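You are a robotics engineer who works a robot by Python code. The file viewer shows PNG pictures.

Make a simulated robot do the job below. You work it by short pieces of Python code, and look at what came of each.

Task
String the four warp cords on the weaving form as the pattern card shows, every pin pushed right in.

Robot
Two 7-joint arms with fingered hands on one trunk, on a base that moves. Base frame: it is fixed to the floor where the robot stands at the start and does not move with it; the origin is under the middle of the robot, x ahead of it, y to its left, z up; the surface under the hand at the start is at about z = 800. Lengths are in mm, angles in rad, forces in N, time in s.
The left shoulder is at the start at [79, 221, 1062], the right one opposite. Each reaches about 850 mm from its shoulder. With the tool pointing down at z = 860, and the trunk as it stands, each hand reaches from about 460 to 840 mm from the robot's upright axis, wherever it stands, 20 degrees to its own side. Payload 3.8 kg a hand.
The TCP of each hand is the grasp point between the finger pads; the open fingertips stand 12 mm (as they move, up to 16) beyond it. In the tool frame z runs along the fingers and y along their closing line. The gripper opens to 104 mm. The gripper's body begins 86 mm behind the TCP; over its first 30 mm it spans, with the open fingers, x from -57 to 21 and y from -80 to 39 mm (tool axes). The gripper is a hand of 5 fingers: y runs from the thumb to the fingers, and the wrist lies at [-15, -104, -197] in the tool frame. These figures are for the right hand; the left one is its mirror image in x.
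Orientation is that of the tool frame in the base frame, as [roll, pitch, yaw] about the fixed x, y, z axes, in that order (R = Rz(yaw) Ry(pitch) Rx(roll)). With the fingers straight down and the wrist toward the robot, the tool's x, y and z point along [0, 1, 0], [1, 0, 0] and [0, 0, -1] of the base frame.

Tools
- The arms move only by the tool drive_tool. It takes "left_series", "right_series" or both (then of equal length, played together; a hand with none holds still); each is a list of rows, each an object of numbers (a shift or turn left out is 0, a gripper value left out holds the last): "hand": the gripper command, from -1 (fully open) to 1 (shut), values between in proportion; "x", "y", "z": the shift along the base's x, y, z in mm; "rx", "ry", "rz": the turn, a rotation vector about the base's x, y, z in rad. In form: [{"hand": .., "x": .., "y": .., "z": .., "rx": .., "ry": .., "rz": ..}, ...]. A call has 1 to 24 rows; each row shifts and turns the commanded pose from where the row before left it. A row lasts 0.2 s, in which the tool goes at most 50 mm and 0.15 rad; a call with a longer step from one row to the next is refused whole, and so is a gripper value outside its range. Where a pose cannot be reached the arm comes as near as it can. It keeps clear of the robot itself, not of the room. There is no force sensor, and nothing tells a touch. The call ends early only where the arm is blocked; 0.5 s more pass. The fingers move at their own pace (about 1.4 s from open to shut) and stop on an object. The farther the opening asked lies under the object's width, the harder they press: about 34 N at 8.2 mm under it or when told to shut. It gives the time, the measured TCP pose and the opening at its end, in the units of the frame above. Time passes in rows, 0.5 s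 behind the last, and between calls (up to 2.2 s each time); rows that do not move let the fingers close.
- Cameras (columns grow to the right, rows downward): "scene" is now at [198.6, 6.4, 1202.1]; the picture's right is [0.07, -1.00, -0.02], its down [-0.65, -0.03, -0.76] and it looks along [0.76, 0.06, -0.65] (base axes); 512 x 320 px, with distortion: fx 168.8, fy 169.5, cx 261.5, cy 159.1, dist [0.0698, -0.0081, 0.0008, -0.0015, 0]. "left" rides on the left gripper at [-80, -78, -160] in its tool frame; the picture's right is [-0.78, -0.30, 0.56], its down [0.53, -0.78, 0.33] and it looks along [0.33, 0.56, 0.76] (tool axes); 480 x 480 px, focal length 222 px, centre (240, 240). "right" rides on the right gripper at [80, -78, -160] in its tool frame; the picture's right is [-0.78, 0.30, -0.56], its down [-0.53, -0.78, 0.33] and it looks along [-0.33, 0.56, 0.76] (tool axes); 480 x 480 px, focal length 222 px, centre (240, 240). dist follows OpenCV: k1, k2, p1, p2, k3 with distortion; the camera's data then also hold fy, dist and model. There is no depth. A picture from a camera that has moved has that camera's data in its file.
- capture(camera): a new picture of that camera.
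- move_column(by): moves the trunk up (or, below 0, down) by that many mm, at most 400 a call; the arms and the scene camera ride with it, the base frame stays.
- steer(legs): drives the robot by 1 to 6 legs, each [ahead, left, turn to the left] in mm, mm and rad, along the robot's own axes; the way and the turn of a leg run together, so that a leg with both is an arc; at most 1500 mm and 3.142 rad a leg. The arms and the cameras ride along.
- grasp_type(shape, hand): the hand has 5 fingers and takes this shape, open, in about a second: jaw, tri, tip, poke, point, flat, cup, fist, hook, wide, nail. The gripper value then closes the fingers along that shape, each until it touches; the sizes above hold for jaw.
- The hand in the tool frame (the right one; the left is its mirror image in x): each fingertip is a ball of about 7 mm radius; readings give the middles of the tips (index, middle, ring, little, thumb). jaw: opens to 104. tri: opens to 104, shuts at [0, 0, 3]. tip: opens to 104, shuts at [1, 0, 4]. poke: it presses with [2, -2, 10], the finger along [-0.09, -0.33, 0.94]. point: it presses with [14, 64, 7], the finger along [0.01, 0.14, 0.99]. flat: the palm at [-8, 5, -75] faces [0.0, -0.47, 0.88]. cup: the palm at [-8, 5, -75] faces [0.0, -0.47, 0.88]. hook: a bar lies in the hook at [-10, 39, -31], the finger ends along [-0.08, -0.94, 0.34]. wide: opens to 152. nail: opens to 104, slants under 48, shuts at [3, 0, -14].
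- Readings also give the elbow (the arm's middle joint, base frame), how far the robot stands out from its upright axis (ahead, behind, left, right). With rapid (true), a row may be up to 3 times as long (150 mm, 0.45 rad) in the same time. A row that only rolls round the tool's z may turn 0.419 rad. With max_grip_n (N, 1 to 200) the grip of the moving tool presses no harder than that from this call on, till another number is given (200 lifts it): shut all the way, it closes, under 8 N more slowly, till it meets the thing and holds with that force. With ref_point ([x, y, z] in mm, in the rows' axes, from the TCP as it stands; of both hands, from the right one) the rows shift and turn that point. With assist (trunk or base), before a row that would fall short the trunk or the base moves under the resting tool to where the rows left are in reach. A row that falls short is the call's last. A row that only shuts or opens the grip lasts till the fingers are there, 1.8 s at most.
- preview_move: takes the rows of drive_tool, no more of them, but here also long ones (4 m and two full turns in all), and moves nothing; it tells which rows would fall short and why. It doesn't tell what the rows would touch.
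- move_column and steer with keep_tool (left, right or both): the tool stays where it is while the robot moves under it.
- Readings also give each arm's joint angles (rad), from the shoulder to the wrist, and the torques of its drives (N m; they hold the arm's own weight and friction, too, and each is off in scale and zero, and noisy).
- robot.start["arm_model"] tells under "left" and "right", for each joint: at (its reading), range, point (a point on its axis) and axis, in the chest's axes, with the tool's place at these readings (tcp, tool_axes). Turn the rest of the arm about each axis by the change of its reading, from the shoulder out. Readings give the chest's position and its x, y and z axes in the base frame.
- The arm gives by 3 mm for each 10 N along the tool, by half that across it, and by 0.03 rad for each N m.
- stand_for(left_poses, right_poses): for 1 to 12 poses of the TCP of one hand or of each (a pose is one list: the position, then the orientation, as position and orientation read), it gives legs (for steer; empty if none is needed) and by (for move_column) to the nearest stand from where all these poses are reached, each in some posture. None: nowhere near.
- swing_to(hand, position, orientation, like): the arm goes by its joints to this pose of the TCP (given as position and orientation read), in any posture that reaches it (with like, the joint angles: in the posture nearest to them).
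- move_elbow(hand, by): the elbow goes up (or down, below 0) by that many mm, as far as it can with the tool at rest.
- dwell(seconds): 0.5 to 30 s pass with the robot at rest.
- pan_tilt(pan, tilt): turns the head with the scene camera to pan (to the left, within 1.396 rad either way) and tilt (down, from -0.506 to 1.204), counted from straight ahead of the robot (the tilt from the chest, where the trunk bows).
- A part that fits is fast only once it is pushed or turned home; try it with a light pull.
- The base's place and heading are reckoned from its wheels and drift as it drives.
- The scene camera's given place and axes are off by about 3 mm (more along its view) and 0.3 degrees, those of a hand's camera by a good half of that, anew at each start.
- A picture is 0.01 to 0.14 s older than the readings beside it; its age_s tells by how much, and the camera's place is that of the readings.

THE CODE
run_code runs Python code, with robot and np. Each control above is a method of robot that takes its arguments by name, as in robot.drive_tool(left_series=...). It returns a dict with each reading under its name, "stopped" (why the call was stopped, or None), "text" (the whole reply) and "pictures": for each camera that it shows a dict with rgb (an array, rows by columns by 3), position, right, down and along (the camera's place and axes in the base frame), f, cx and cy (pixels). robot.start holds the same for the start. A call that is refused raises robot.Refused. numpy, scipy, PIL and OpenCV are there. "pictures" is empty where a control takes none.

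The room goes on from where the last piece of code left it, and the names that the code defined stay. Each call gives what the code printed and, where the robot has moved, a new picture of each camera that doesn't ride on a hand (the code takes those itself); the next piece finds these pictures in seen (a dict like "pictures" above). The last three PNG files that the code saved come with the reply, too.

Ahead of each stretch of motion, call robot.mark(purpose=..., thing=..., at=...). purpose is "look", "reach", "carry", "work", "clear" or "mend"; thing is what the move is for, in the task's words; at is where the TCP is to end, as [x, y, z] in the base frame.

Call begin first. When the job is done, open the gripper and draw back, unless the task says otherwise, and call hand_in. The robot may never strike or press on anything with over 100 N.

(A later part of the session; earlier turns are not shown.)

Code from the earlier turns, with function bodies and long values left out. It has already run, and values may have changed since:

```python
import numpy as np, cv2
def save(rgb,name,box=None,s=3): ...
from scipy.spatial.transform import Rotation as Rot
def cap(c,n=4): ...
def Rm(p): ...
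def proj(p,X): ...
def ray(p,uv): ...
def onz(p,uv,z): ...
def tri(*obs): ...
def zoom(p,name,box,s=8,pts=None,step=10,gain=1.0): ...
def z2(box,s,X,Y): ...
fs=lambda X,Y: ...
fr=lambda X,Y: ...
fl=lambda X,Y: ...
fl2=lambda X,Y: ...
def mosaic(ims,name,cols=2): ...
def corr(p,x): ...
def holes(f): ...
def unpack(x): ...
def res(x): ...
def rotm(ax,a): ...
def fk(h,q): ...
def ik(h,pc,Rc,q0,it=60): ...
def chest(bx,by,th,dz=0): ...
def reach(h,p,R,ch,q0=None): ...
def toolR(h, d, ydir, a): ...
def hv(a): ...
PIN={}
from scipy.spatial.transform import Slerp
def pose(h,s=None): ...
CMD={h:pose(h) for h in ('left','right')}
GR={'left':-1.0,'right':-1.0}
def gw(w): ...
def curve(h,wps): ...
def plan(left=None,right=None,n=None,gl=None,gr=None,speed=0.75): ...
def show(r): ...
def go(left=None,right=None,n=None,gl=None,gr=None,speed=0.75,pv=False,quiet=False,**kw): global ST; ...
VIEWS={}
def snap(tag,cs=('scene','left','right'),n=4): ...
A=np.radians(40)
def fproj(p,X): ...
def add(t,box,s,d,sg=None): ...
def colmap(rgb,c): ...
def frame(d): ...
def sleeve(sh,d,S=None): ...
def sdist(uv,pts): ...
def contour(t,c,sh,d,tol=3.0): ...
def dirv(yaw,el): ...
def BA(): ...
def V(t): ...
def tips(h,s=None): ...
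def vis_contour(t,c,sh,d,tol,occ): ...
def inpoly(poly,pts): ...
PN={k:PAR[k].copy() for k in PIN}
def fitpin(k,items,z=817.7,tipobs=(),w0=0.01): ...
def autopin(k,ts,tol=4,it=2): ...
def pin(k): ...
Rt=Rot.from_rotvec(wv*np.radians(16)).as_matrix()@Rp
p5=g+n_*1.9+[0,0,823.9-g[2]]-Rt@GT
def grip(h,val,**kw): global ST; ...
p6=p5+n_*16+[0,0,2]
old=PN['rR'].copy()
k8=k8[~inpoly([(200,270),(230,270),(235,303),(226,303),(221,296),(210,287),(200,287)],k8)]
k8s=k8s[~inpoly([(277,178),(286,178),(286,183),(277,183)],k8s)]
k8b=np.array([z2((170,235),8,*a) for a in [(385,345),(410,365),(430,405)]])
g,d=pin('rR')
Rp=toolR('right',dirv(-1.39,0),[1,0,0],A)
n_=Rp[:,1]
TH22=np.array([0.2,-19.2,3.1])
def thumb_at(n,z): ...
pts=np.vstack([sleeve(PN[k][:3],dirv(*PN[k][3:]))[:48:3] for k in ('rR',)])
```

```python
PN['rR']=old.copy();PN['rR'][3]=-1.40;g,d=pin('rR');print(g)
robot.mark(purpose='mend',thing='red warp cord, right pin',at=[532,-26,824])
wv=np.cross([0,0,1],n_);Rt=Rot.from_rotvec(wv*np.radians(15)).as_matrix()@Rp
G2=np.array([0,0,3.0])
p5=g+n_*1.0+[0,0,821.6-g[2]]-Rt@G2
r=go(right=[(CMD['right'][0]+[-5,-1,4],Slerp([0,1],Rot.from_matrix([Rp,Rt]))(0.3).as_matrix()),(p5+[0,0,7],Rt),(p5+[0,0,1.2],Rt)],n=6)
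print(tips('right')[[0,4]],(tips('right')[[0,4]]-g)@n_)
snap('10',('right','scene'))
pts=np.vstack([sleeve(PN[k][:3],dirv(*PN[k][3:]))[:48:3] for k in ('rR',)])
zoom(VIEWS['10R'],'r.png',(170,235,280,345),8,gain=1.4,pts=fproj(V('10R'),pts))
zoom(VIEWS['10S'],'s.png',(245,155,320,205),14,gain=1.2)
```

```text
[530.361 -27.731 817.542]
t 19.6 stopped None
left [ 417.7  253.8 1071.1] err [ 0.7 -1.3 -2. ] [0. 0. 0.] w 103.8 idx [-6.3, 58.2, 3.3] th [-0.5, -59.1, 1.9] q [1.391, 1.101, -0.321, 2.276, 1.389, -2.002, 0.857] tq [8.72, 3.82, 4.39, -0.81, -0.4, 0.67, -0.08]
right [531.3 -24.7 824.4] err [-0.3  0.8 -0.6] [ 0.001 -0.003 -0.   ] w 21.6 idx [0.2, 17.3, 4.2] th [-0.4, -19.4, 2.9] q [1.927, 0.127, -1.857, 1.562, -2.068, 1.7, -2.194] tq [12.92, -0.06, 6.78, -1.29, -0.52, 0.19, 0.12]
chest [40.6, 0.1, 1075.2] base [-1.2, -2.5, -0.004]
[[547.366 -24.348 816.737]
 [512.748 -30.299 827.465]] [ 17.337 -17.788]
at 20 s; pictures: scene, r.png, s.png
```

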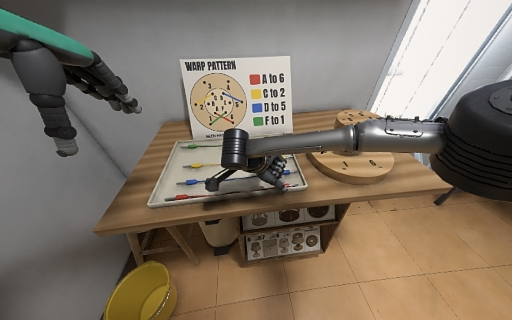

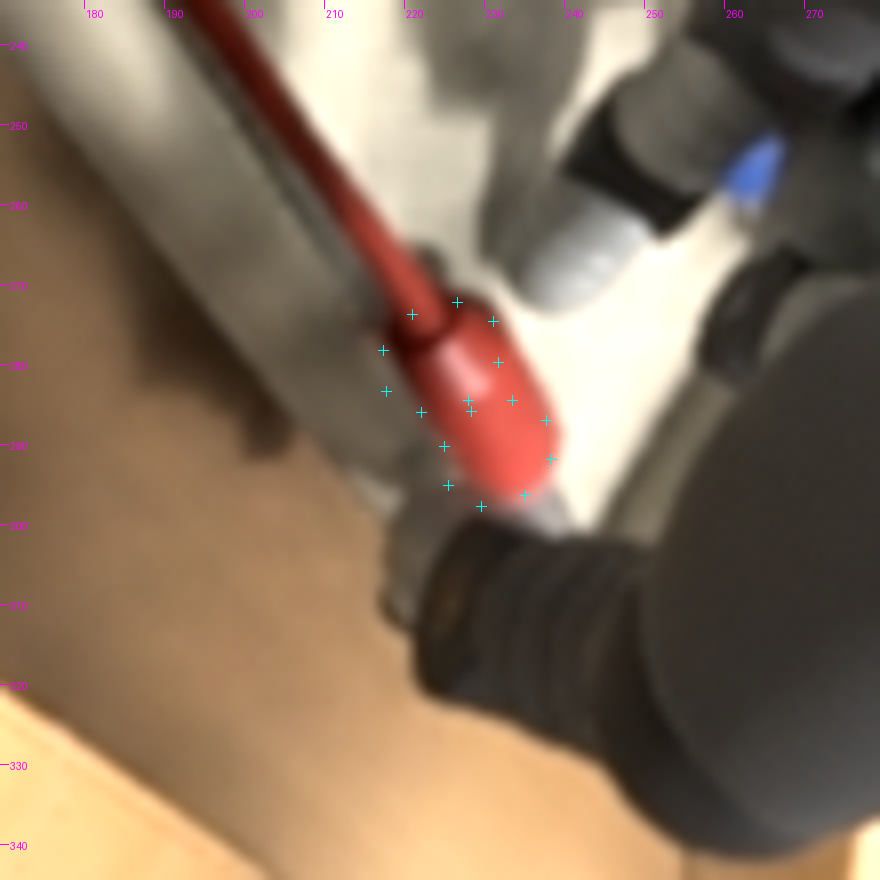

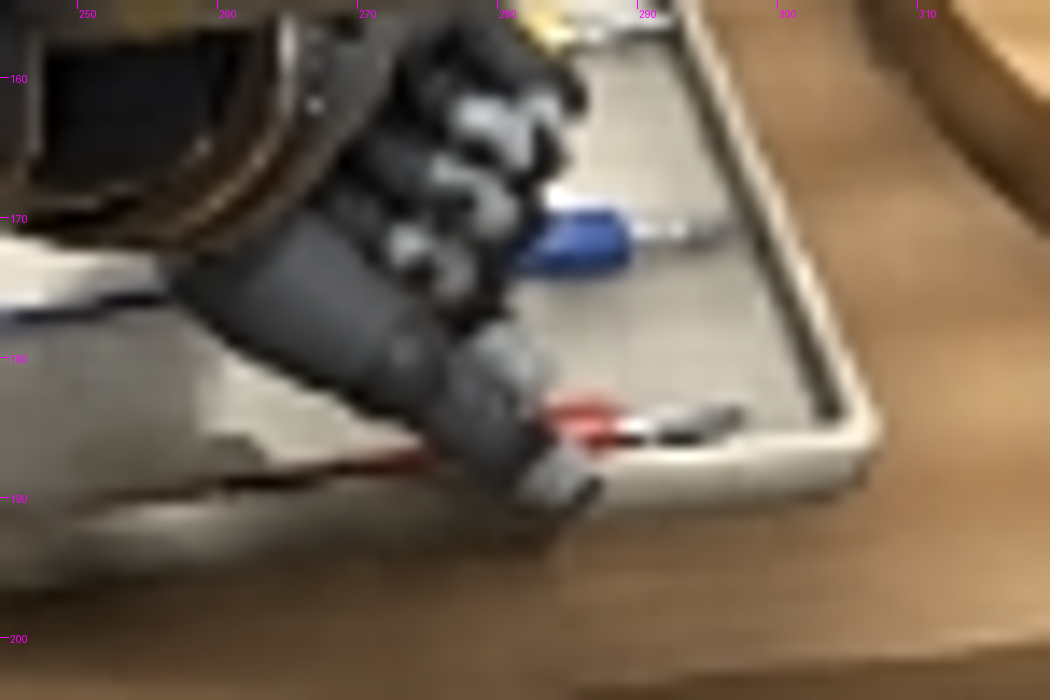

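```python
r=go(right=[(p5+[0,0,0.2],Rt)],n=1,quiet=True)
r=grip('right',1,max_grip_n=8)
print(tips('right')[[0,4]],(tips('right')[[0,4]]-g)@n_)
snap('11',('right','scene'))
zoom(VIEWS['11R'],'r.png',(170,235,280,345),8,gain=1.4)
zoom(VIEWS['11S'],'s.png',(245,155,320,205),14,gain=1.2)
```

```text
t 20.9 stopped None
left [ 417.7  253.9 1071. ] err [ 0.7 -1.2 -2.1] [0.    0.    0.002] w 103.8 idx [-6.3, 58.2, 3.3] th [-0.5, -59.1, 1.9] q [1.391, 1.101, -0.321, 2.276, 1.389, -2.002, 0.857] tq [9.42, 3.25, 4.55, -0.91, -0.42, 0.62, -0.04]
right [532.  -24.5 822.7] err [ 0.4  1.  -1.3] [ 0.    -0.001 -0.002] w 14.4 idx [-0.5, 13.0, 3.7] th [-1.0, -18.9, 3.1] q [1.927, 0.126, -1.857, 1.56, -2.068, 1.698, -2.194] tq [12.63, 0.07, 6.11, -1.34, -0.19, 0.4, 0.12]
chest [40.6, 0.4, 1072.5] base [-1.2, -2.5, -0.004]
[[544.216 -25.101 816.925]
 [514.078 -30.538 825.891]] [ 14.102 -16.522]
at 21 s; pictures: scene, r.png, s.png
```

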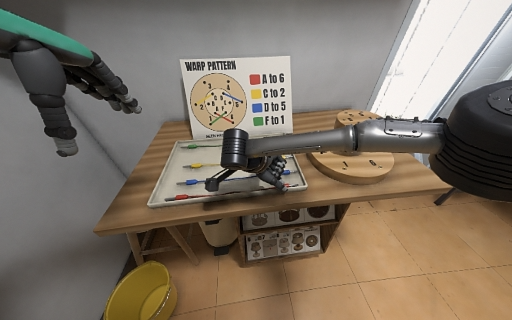

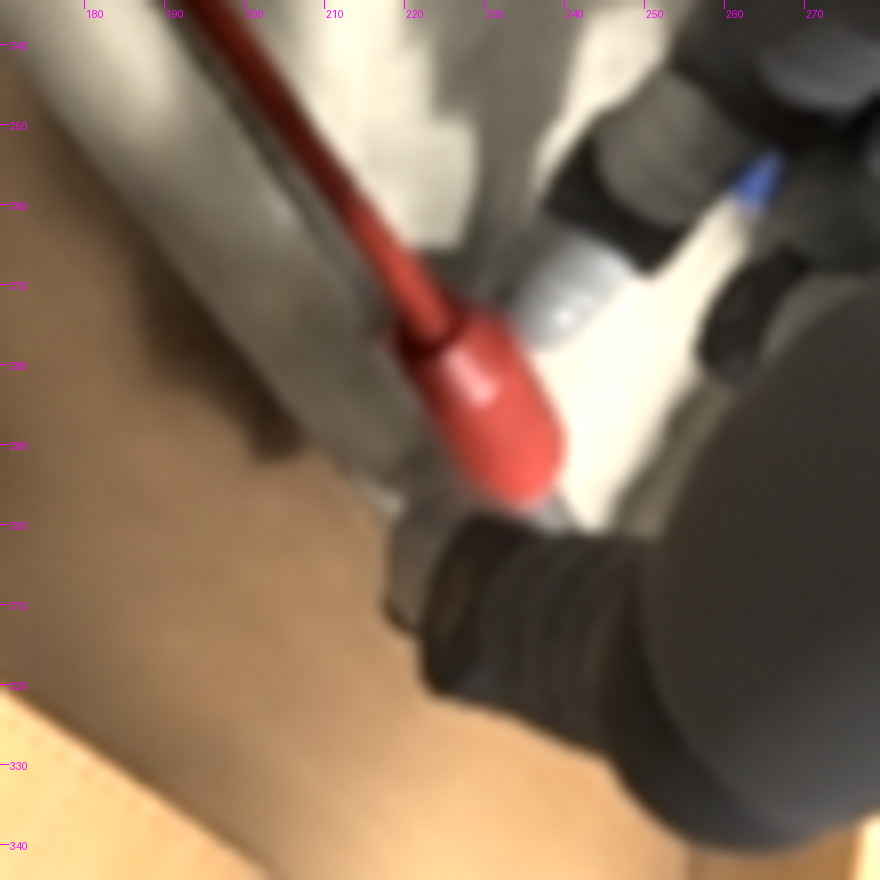

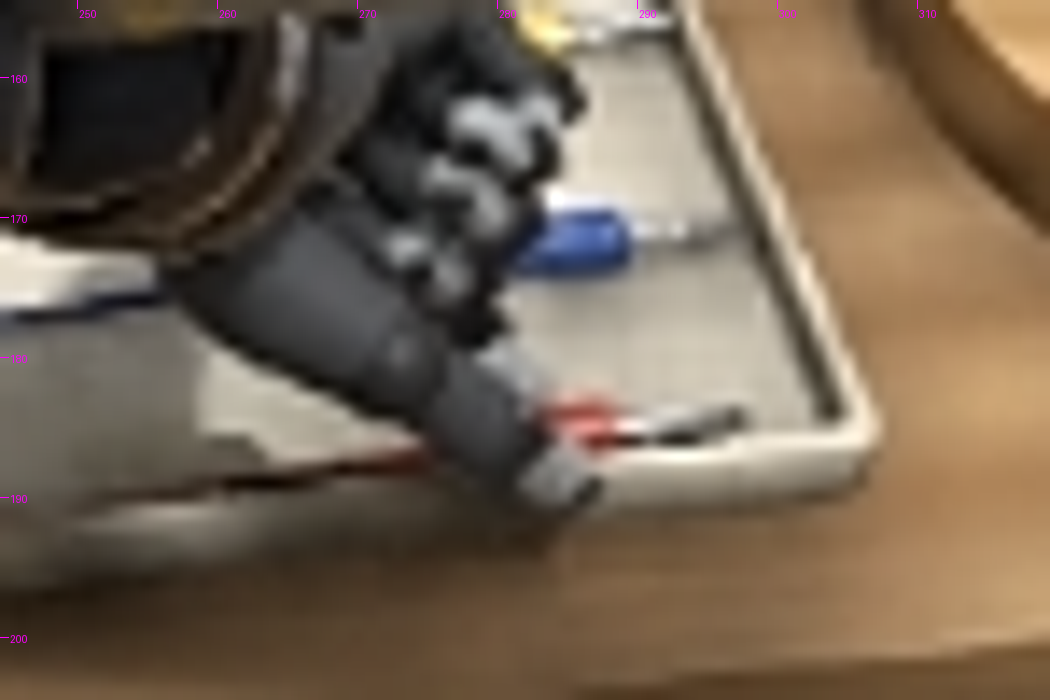

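```python
Rt2=Rot.from_rotvec(wv*np.radians(18)).as_matrix()@Rp
p6=g+n_*2.2+[0,0,823.7-g[2]]-Rt2@G2
r=go(right=[(p6,Rt2)],n=3)
print(tips('right')[[0,4]],(tips('right')[[0,4]]-g)@n_)
snap('12',('right','scene'))
zoom(VIEWS['12R'],'r.png',(170,235,280,345),8,gain=1.4)
zoom(VIEWS['12S'],'s.png',(245,155,320,205),14,gain=1.2)
```

```text
t 22.0 stopped None
left [ 417.5  253.9 1072.7] err [ 0.5 -1.2 -0.4] [0. 0. 0.] w 103.8 idx [-6.3, 58.2, 3.3] th [-0.5, -59.1, 1.9] q [1.391, 1.101, -0.321, 2.276, 1.389, -2.002, 0.857] tq [9.04, 3.43, 4.47, -0.98, -0.45, 0.64, -0.07]
right [532.8 -23.7 824. ] err [-0.1  1.6 -1.9] [ 0.003  0.    -0.004] w 12.5 idx [1.0, 10.3, 2.6] th [-0.2, -12.2, 2.1] q [1.923, 0.117, -1.843, 1.518, -2.028, 1.702, -2.248] tq [13.11, 0.01, 6.51, -0.55, -0.08, 0.36, 0.12]
chest [40.8, 0.2, 1072.5] base [-1.2, -2.5, -0.004]
[[541.801 -22.997 818.313]
 [521.191 -27.304 826.352]] [12.105 -8.944]
at 22 s; pictures: scene, r.png, s.png
```

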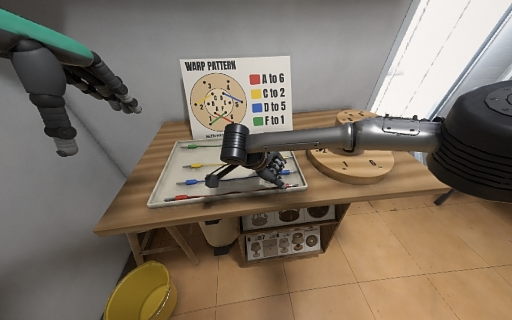

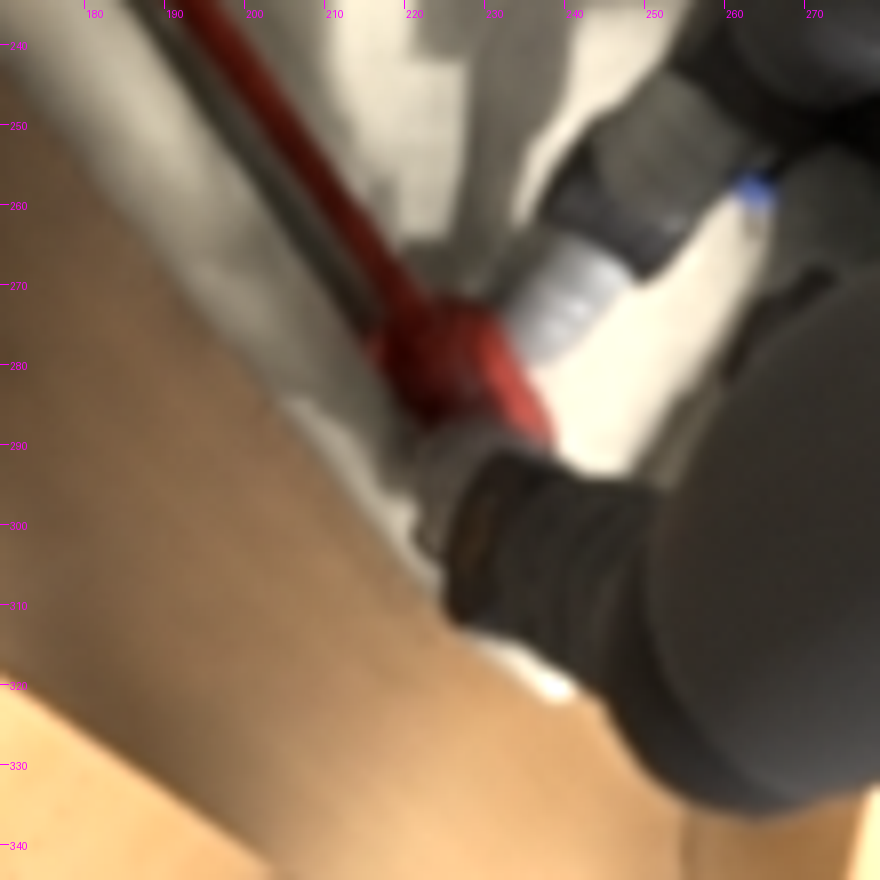

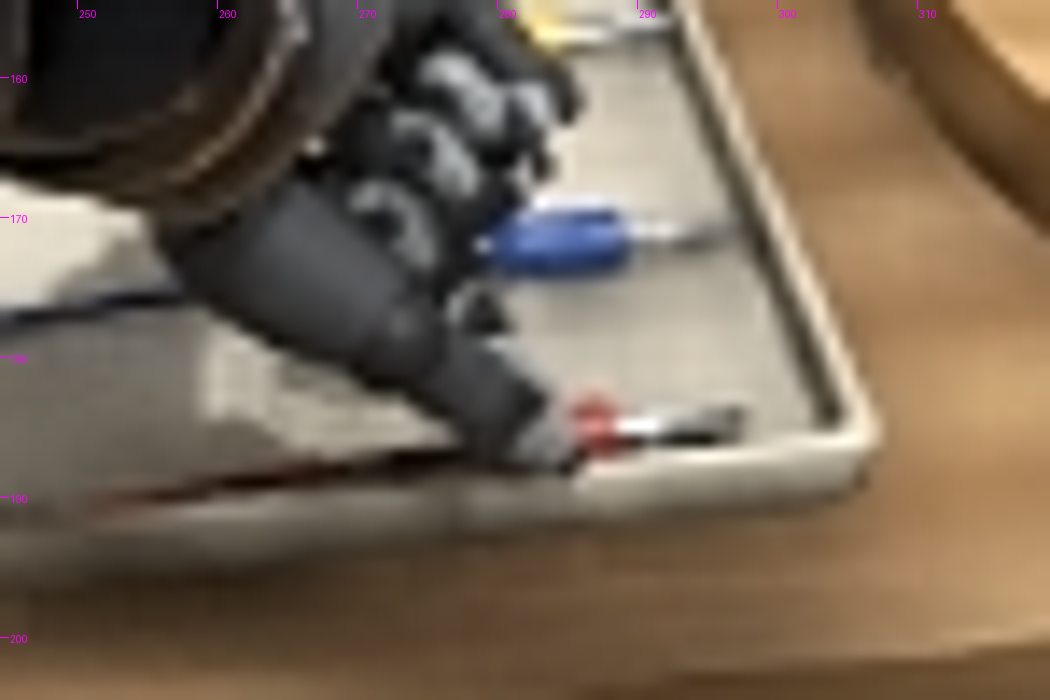

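```python
robot.mark(purpose='mend',thing='red warp cord, right pin: draw it off the tray rim',at=[550,-22,827])
p7=p6+n_*17+[0,0,1.8]
r=go(right=[(p6+n_*1.5+[0,0,2.2],Rt2),(p7,Rt2)],n=5)
print(tips('right')[[0,4]],(tips('right')[[0,4]]-g)@n_)
snap('13',('right','scene','left'))
zoom(VIEWS['13R'],'r.png',(170,235,280,345),8,gain=1.4)
zoom(VIEWS['13S'],'s.png',(140,130,320,215),8,gain=1.2)
```

```text
t 23.5 stopped None
left [ 417.5  254.2 1072.4] err [ 0.5 -0.9 -0.7] [0. 0. 0.] w 103.8 idx [-6.3, 58.2, 3.3] th [-0.5, -59.1, 1.9] q [1.391, 1.101, -0.321, 2.276, 1.388, -2.002, 0.857] tq [8.76, 3.98, 4.6, -0.91, -0.43, 0.6, -0.08]
right [547.2 -20.4 827.2] err [-2.4  1.9 -0.5] [ 0.003  0.    -0.004] w 6.7 idx [2.6, 3.9, 2.2] th [-1.6, -10.6, 2.4] q [1.92, 0.087, -1.843, 1.436, -2.026, 1.679, -2.297] tq [12.83, 1.07, 5.22, -1.71, -0.75, 0.04, 0.2]
chest [39.5, -0.7, 1074.8] base [-1.2, -2.5, -0.004]
[[549.729 -19.349 822.806]
 [537.515 -24.946 829.692]] [20.56   7.538]
at 25 s; pictures: scene, r.png, s.png
```

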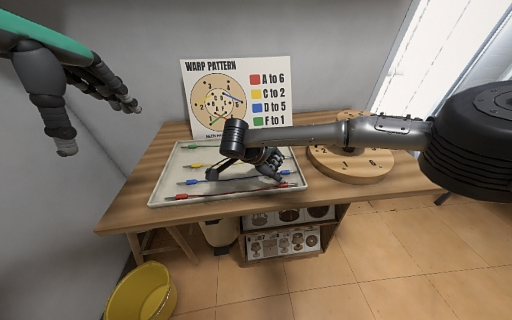

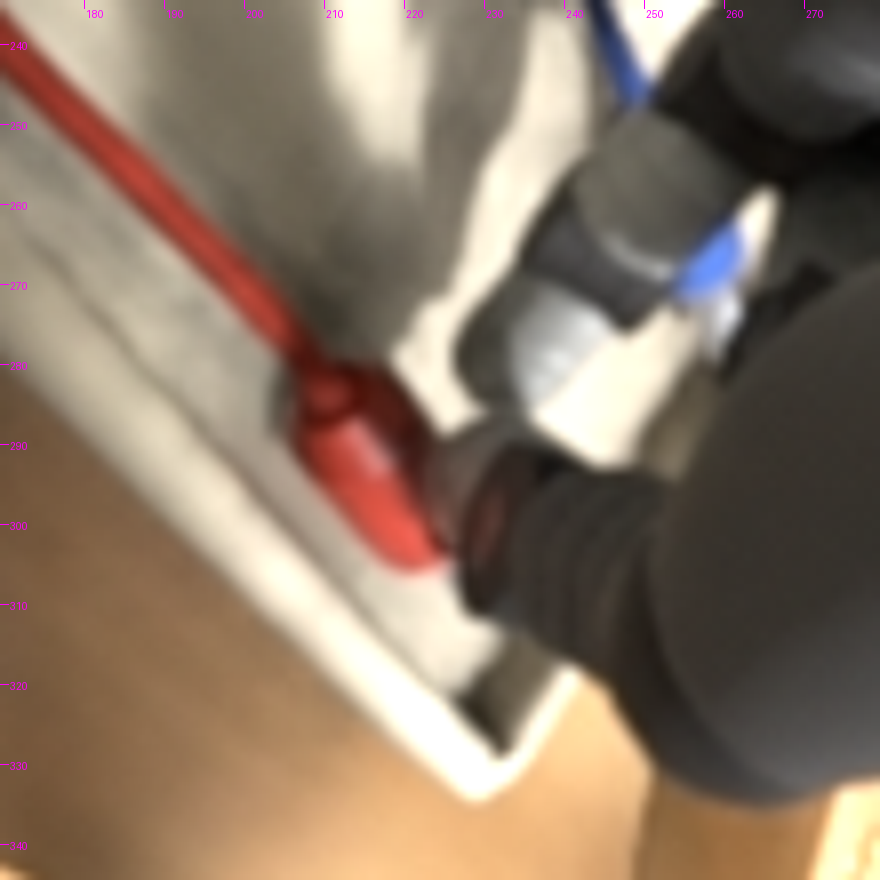

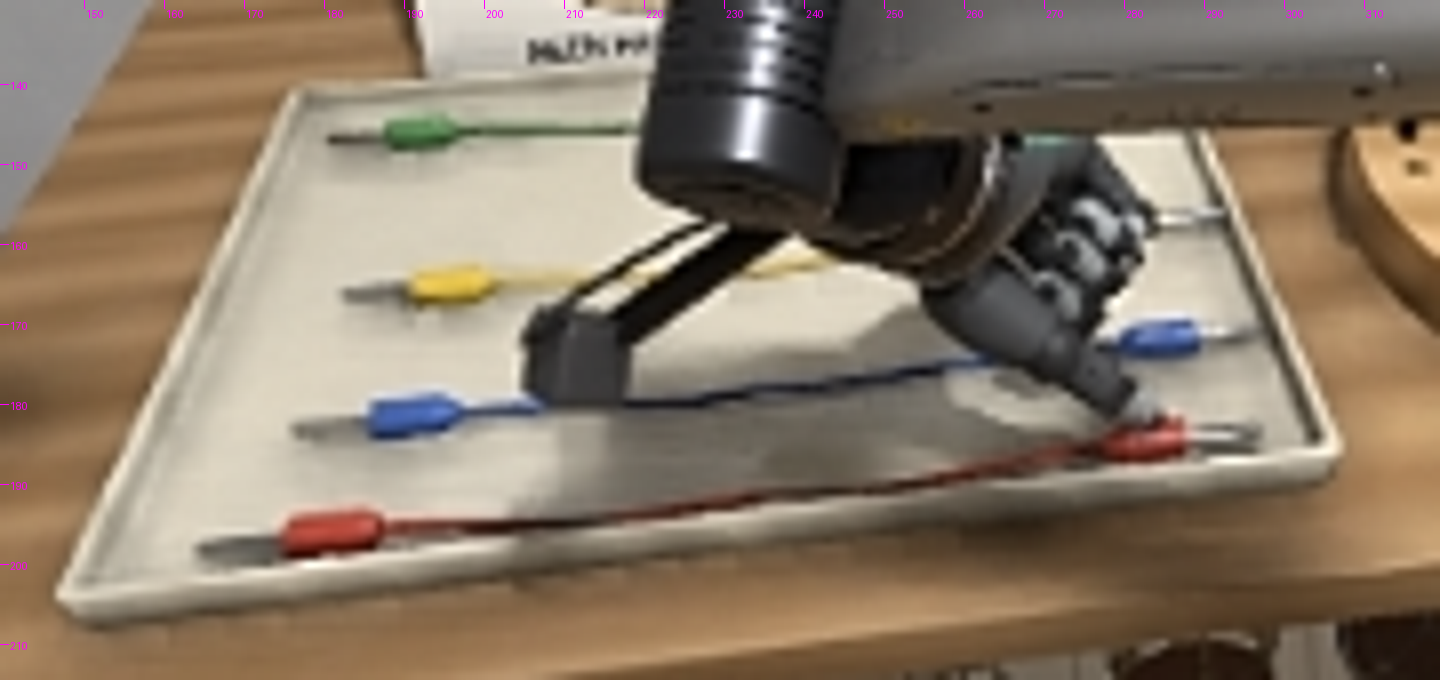

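```python
robot.mark(purpose='mend',thing='red warp cord, right pin',at=[531,-26,850])
ph=g+[0,0,32]
r=go(right=[(CMD['right'][0]+[0,0,8],Rt2),(ph,Rp)],n=5,max_grip_n=200)
r=robot.grasp_type(shape='nail',hand='right');ST=r;GR['right']=-1;show(r)
r=grip('right',gw(26));print(r['right_fingertips'])
snap('14',('right','scene','left'))
zoom(VIEWS['14R'],'r.png',(160,225,290,345),8,gain=1.4,pts=fproj(V('14R'),tips('right')[[0,4]]))
zoom(VIEWS['14S'],'s.png',(245,145,320,205),14,gain=1.2)
```

```text
t 26.7 stopped None
left [ 417.3  254.9 1072.3] err [ 0.3 -0.2 -0.8] [0. 0. 0.] w 103.8 idx [-6.3, 58.2, 3.3] th [-0.5, -59.1, 1.9] q [1.398, 1.1, -0.321, 2.274, 1.389, -2.005, 0.857] tq [9.04, 3.76, 4.34, -0.87, -0.45, 0.58, -0.08]
right [530.5 -26.2 847.6] err [ 0.1  1.5 -1.9] [-0.    -0.004  0.005] w 0.0 idx [5.9, -21.0, -8.4] th [-5.7, 11.3, -6.0] q [1.988, 0.178, -1.883, 1.772, -2.239, 1.749, -1.965] tq [13.23, 0.07, 7.16, -1.65, -0.81, 0.53, 0.1]
chest [40.4, -0.1, 1072.3] base [-1.2, -2.5, -0.004]
t 27.6 stopped None
left [ 417.2  254.9 1072.4] err [ 0.2 -0.2 -0.7] [0. 0. 0.] w 103.8 idx [-6.3, 58.2, 3.3] th [-0.5, -59.1, 1.9] q [1.398, 1.1, -0.321, 2.274, 1.389, -2.005, 0.857] tq [8.99, 3.75, 4.44, -0.98, -0.44, 0.64, -0.08]
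right [530.4 -26.2 847.4] err [ 0.   1.5 -2.1] [0.    0.    0.003] w 95.9 idx [-1.1, 55.8, 3.0] th [-1.8, -53.7, 3.3] q [1.986, 0.176, -1.881, 1.77, -2.238, 1.749, -1.967] tq [13.73, 0.37, 7.07, -1.57, -0.91, 0.48, 0.12]
chest [40.3, -0.1, 1072.3] base [-1.2, -2.5, -0.004]
t 29.7 stopped None
left [ 417.2  254.9 1072.3] err [ 0.2 -0.2 -0.8] [0. 0. 0.] w 103.8 idx [-6.3, 58.2, 3.3] th [-0.5, -59.1, 1.9] q [1.398, 1.1, -0.321, 2.274, 1.389, -2.005, 0.857] tq [8.98, 3.56, 4.43, -0.74, -0.41, 0.63, -0.06]
right [530.5 -26.2 847.3] err [ 0.1  1.5 -2.2] [0.    0.    0.003] w 26.4 idx [3.0, 20.1, -14.6] th [2.0, -21.4, -14.1] q [1.986, 0.176, -1.881, 1.77, -2.238, 1.749, -1.967] tq [13.62, 0.67, 6.97, -1.59, -0.94, 0.45, 0.17]
chest [40.3, -0.1, 1072.3] base [-1.2, -2.5, -0.004]
[[3.0, 20.1, -14.6], [-9.2, -4.3, -47.0], [-23.9, -7.6, -56.3], [-35.9, -8.9, -62.1], [2.0, -21.4, -14.1]]
at 30 s; pictures: scene, r.png, s.png
```

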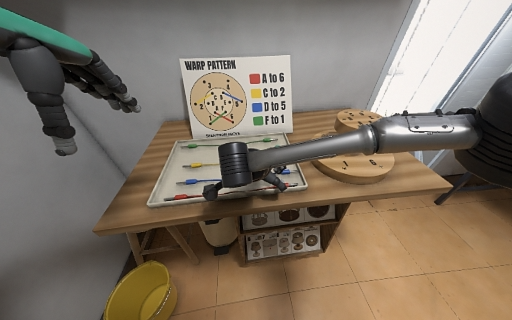

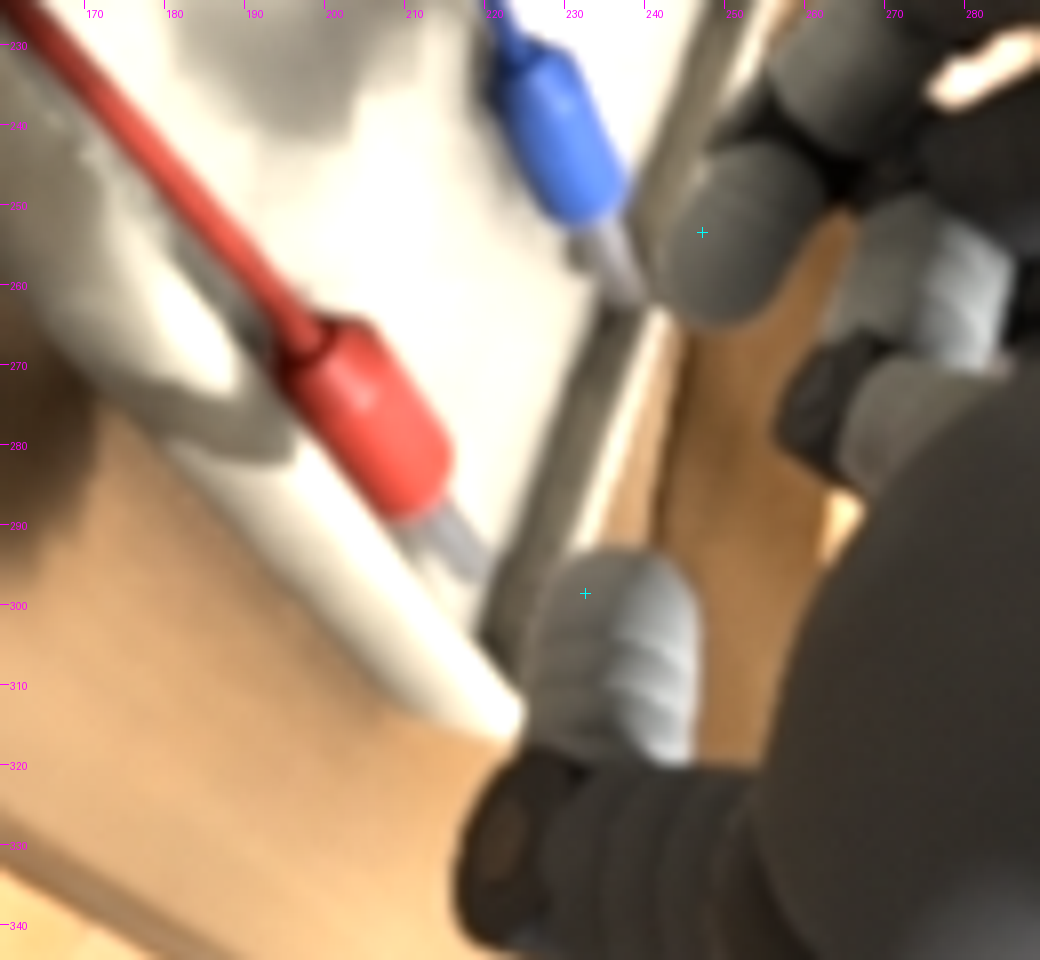

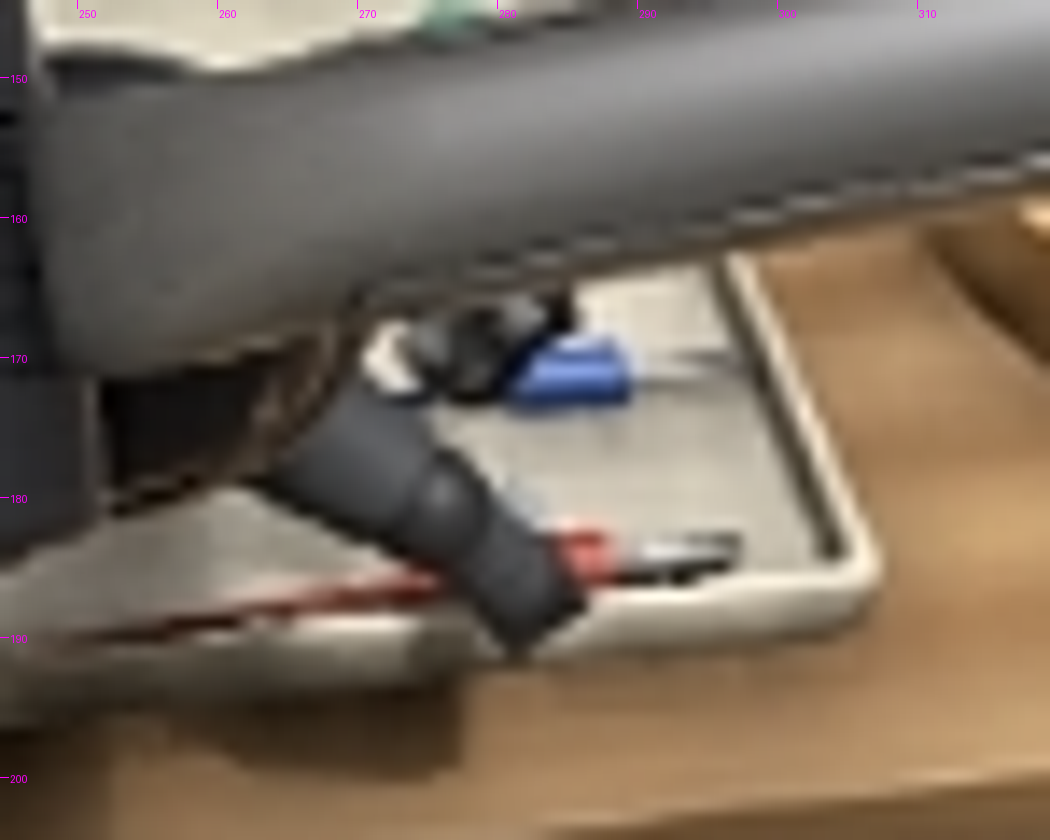

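```python
def intool(t,uv,x,h='right'):
    p=V(t);P_,R_=pose(h,p['state']);o=R_.T@(p['position']-P_);dd=R_.T@ray(p,uv);return o+dd*(x-o[0])/dd[0]
f=lambda X,Y:z2((160,225),8,X,Y)
print('thumb knuckle face',intool('14R',f(503,845),11),'thumb tip end',intool('14R',f(615,548),2),'thumb ball',intool('14R',f(620,625),2))
print('idx end',intool('14R',f(715,325),3),'idx ball',intool('14R',f(722,265),3),'idx dip',intool('14R',f(780,135),5))
f=lambda X,Y:z2((180,225),10,X,Y)
print('tip shape: knuckle face',intool('3R',f(468,850),9),'nail',intool('3R',f(385,865),4),intool('3R',f(410,885),4))
snap('14',('right','left'),n=12)
zoom(VIEWS['14R'],'r.png',(205,230,285,350),9,gain=2.2)
zoom(VIEWS['14L'],'l.png',(200,70,480,330),4,gain=1.2,pts=fproj(V('14L'),np.array([PN[k][:3] for k in list(PIN)])))
```

```text
thumb knuckle face [ 11.    -49.236 -31.718] thumb tip end [  2.    -17.071 -16.753] thumb ball [  2.    -25.63  -22.357]
idx end [  3.      5.662 -23.65 ] idx ball [  3.     13.753 -21.111] idx dip [  5.     26.717 -27.874]
tip shape: knuckle face [  9.    -31.379 -20.751] nail [  4.    -28.137   2.188] [  4.    -30.259  -3.388]
at 30 s; pictures: r.png, l.png
```

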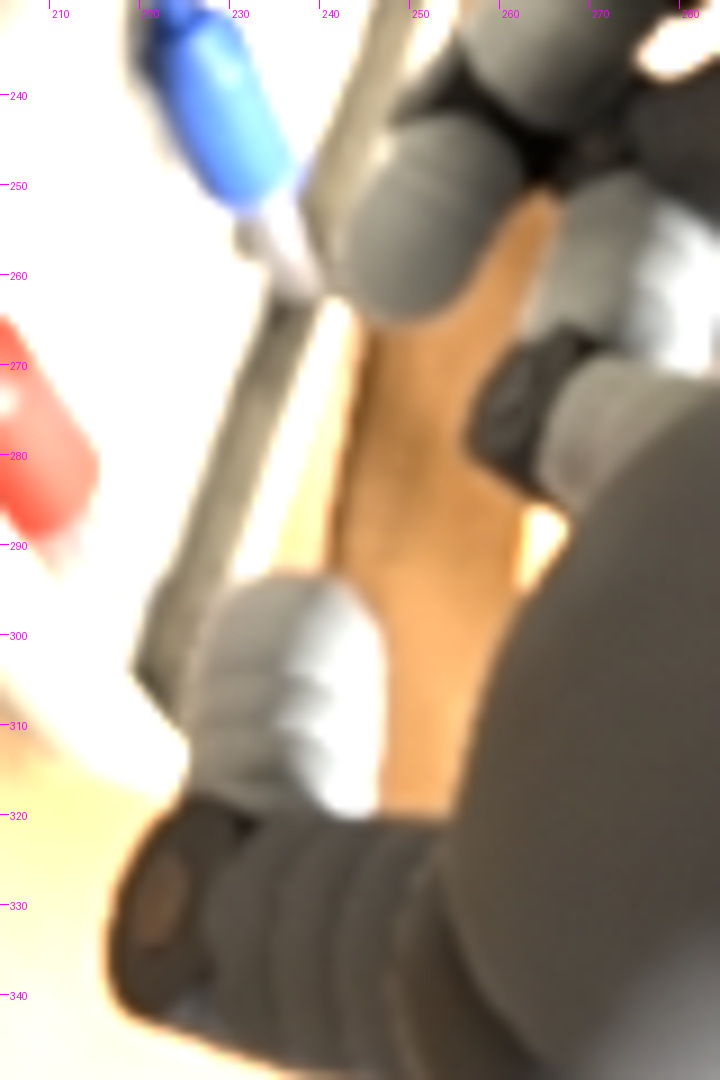

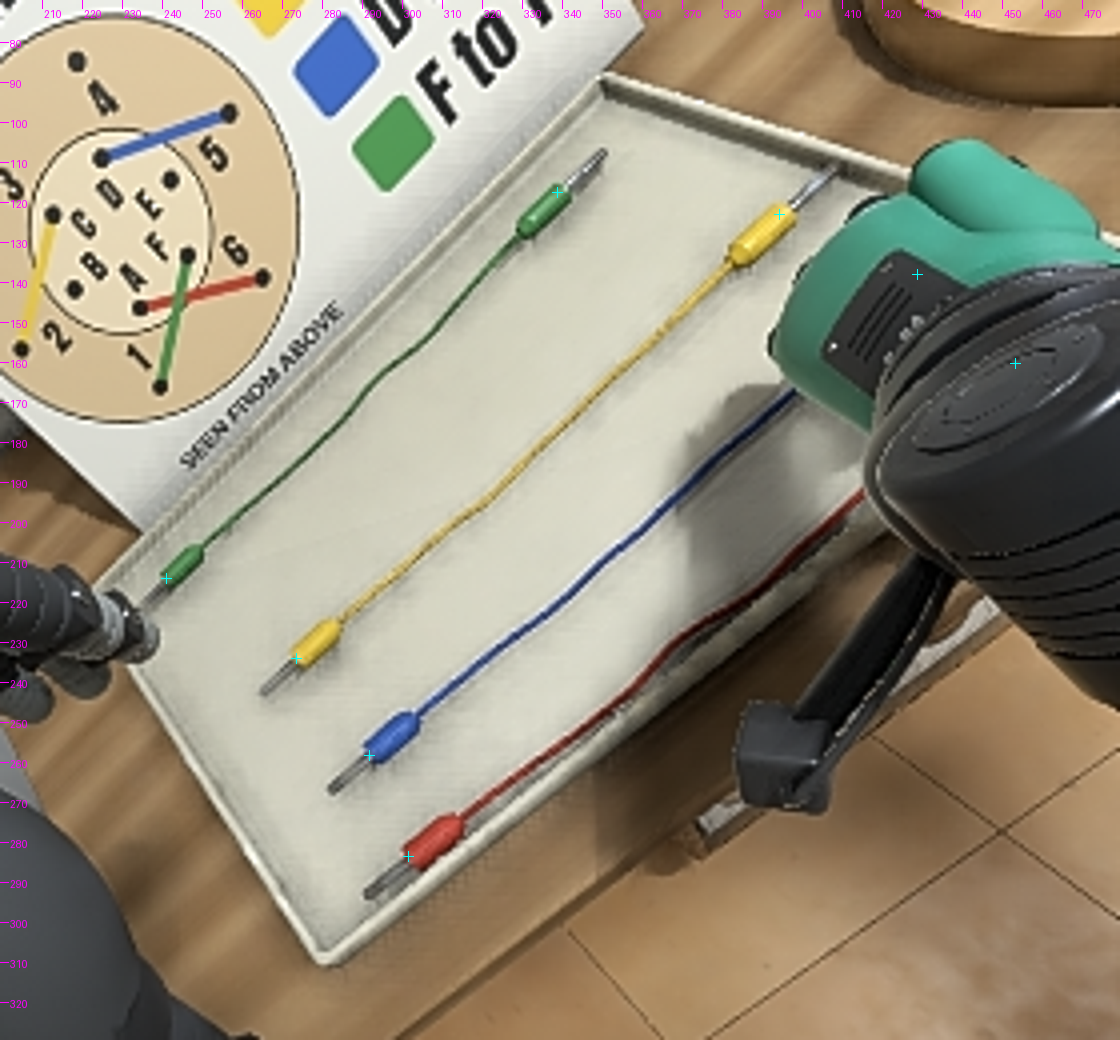

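```python
PN['rR']=np.array([532.9,-41.5,817.6,-1.40,0])
autopin('rR',['14R'],tol=2.5,it=1);autopin('bR',['14R'],tol=3,it=2)
g,d=pin('rR');print(g,(pin('bR')[0]-g)@n_)
THN=np.array([2.2,-17.8,-14.2])
def thumb_at(n,z):return g+n_*n+[0,0,z-g[2]]-Rp@THN
r=go(right=[(thumb_at(-11.5,830.5),Rp)],gr=gw(19.5),n=6)
print(tips('right')[[0,4]],(tips('right')[[0,4]]-g)@n_,(tips('right')[[0,4]]-g)@d)
snap('15',('right','scene'))
pts=np.vstack([sleeve(PN[k][:3],dirv(*PN[k][3:]))[:48:3] for k in ('rR',)])
zoom(VIEWS['15R'],'r.png',(180,225,290,345),8,gain=1.6)
zoom(VIEWS['15S'],'s.png',(245,155,320,205),14,gain=1.2)
```

```text
rR [533.136 -42.56  817.64   -1.395   0.007] moved [ 0.236 -1.06   0.04   0.005  0.007] rms 1.01
bR [590.282 -48.883 817.703  -1.397   0.014] moved [-1.524 -1.215 -0.097 -0.006  0.008] rms 0.97
bR [590.342 -49.005 817.705  -1.399   0.016] moved [ 0.061 -0.122  0.003 -0.002  0.002] rms 0.89
[530.69  -28.776 817.64 ] 55.1616597407791
t 31.3 stopped None
left [ 417.2  254.9 1072.4] err [ 0.2 -0.2 -0.7] [0. 0. 0.] w 103.8 idx [-6.3, 58.2, 3.3] th [-0.5, -59.1, 1.9] q [1.398, 1.1, -0.321, 2.274, 1.389, -2.005, 0.857] tq [8.93, 3.52, 4.58, -0.94, -0.42, 0.64, -0.08]
right [537.9 -37.1 819.6] err [-0.9  1.2 -1.4] [0.    0.    0.003] w 19.3 idx [1.7, 17.6, -13.2] th [1.9, -17.9, -14.8] q [1.95, 0.194, -1.936, 1.754, -2.285, 1.698, -1.948] tq [13.1, -0.08, 7.07, -1.25, -0.8, 0.46, 0.19]
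chest [40.2, -0.1, 1072.3] base [-1.2, -2.5, -0.004]
[[553.419 -24.261 828.612]
 [518.301 -29.588 829.726]] [ 23.17  -12.333] [-0.475 -1.363]
at 31 s; pictures: scene, r.png, s.png
```

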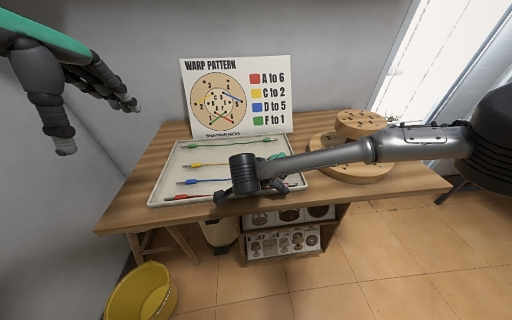

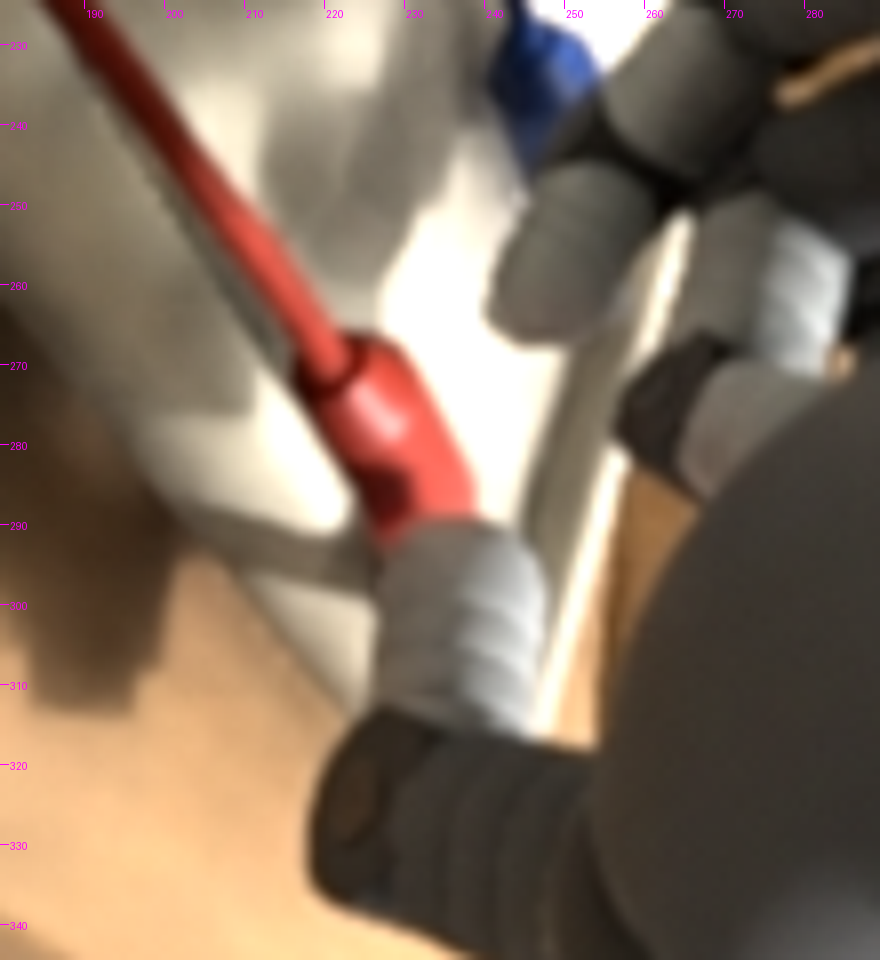

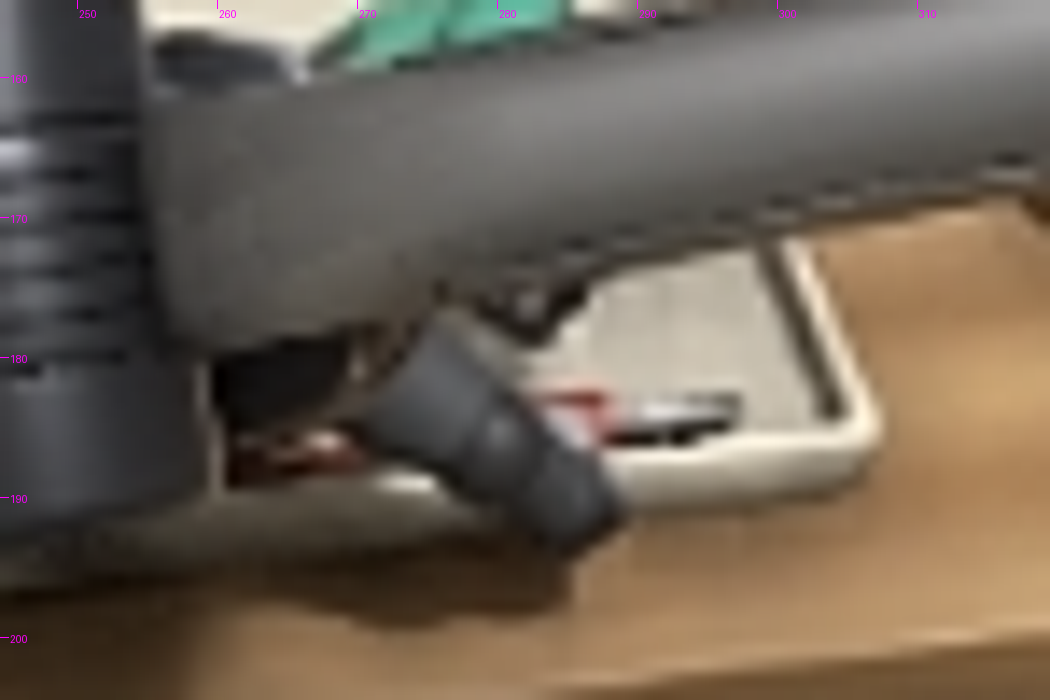

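```python
robot.mark(purpose='mend',thing='red warp cord, right pin: push it off the tray rim',at=[548,-36,813])
r=go(right=[(thumb_at(-11,828),Rp),(thumb_at(-7.5,827.3),Rp)],n=3)
print(tips('right')[[0,4]],(tips('right')[[0,4]]-g)@n_)
snap('16',('right','scene'))
zoom(VIEWS['16R'],'r.png',(180,225,290,345),8,gain=1.6,pts=fproj(V('16R'),pts))
zoom(VIEWS['16S'],'s.png',(245,155,320,205),14,gain=1.2)
```

```text
t 32.2 stopped None
left [ 416.1  253.6 1071.6] err [-0.9 -1.5 -1.5] [0. 0. 0.] w 103.8 idx [-6.3, 58.2, 3.3] th [-0.5, -59.1, 1.9] q [1.396, 1.1, -0.321, 2.274, 1.389, -2.005, 0.857] tq [9.02, 4.02, 4.44, -0.86, -0.41, 0.61, -0.06]
right [540.5 -37.5 818.4] err [-2.3  0.1  0.6] [-0.     0.002  0.004] w 19.9 idx [1.7, 17.6, -13.2] th [0.8, -18.1, -15.7] q [1.946, 0.188, -1.937, 1.738, -2.286, 1.688, -1.955] tq [12.82, 0.77, 6.4, -1.48, -0.67, -0.1, 0.2]
chest [39.7, -0.5, 1074.0] base [-1.2, -2.5, -0.004]
[[556.023 -24.648 827.385]
 [520.766 -30.296 829.95 ]] [ 25.662 -10.036]
at 32 s; pictures: scene, r.png, s.png
```

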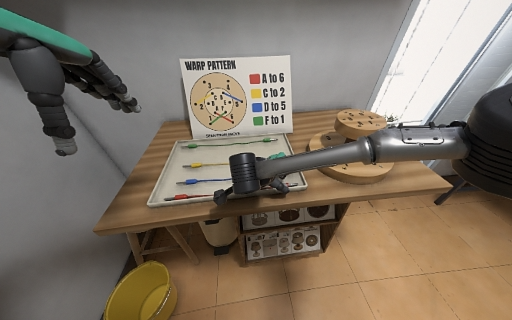

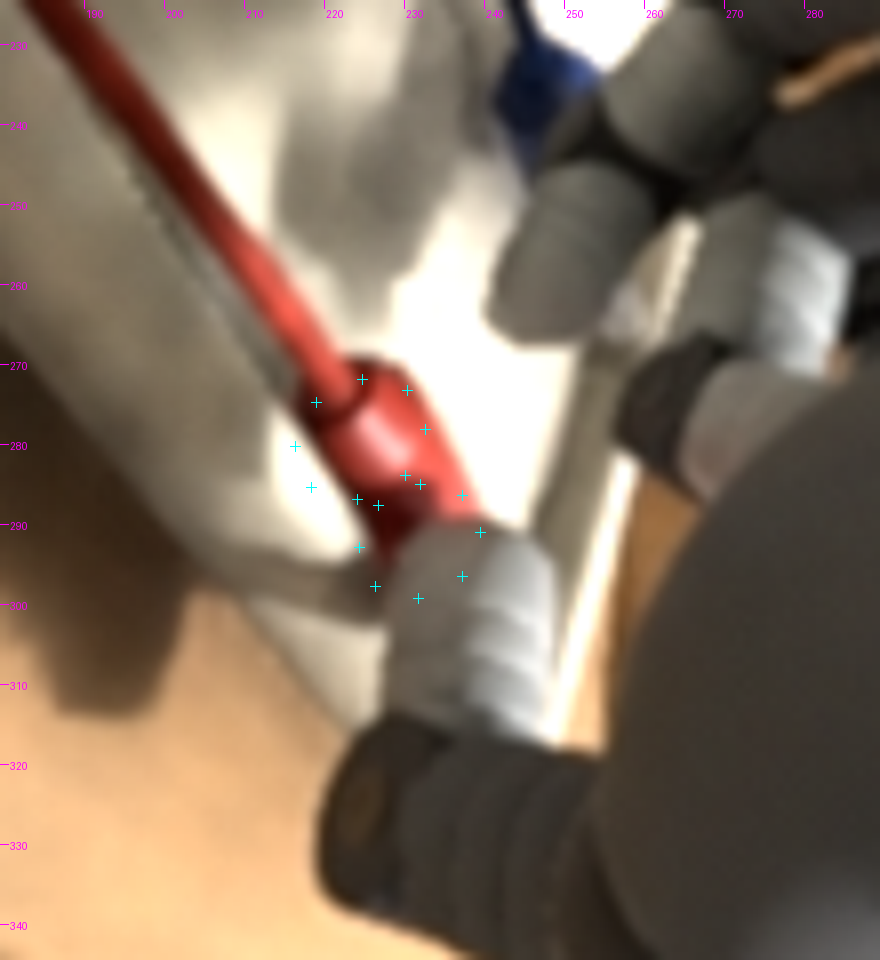

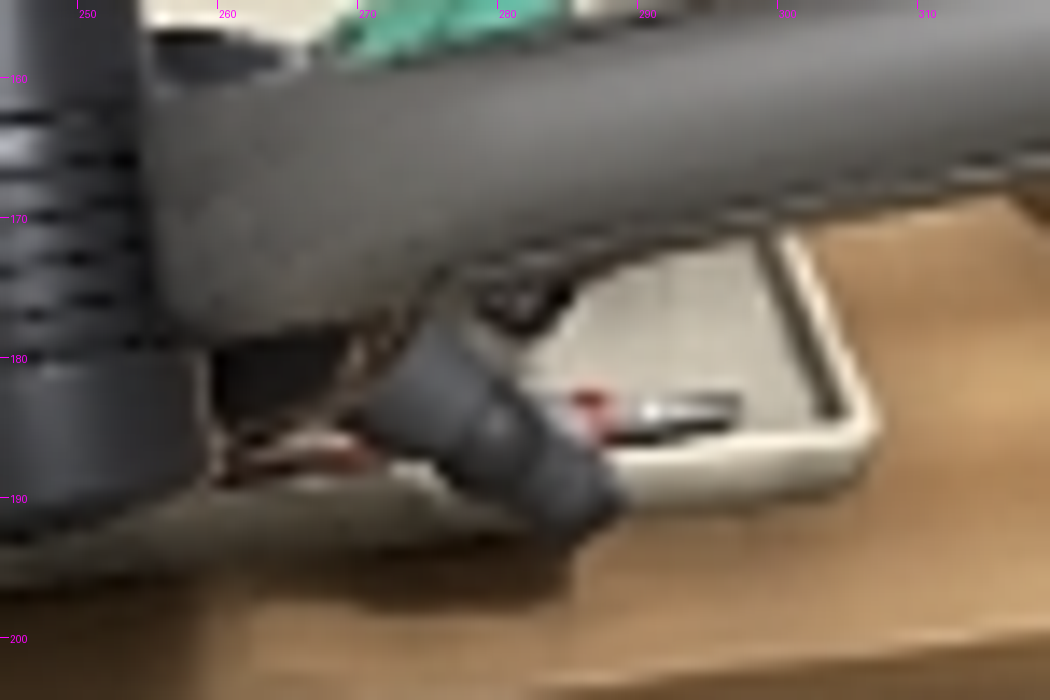

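```python
r=go(right=[(thumb_at(-0.5,827.6),Rp)],n=4)
print(tips('right')[[0,4]],(tips('right')[[0,4]]-g)@n_)
snap('17',('right','scene'))
zoom(VIEWS['17R'],'r.png',(180,225,290,345),8,gain=1.6,pts=fproj(V('17R'),pts))
zoom(VIEWS['17S'],'s.png',(245,155,320,205),14,gain=1.2)
```

```text
t 33.5 stopped None
left [ 418.3  255.3 1071. ] err [ 1.3  0.2 -2.1] [0.    0.001 0.002] w 103.8 idx [-6.3, 58.2, 3.3] th [-0.5, -59.1, 1.9] q [1.398, 1.1, -0.321, 2.274, 1.389, -2.005, 0.857] tq [9.46, 3.2, 4.44, -1.08, -0.42, 0.57, -0.09]
right [549.  -36.3 818.4] err [-0.7  0.   0.3] [-0.     0.002  0.002] w 19.9 idx [1.7, 17.6, -13.2] th [4.8, -18.1, -15.2] q [1.944, 0.182, -1.937, 1.71, -2.286, 1.674, -1.97] tq [12.7, -0.16, 6.23, -1.51, -0.9, 0.25, 0.23]
chest [40.5, 0.6, 1072.7] base [-1.1, -2.5, -0.004]
[[564.549 -23.479 827.385]
 [528.777 -26.36  826.996]] [34.259 -1.448]
at 34 s; pictures: scene, r.png, s.png
```

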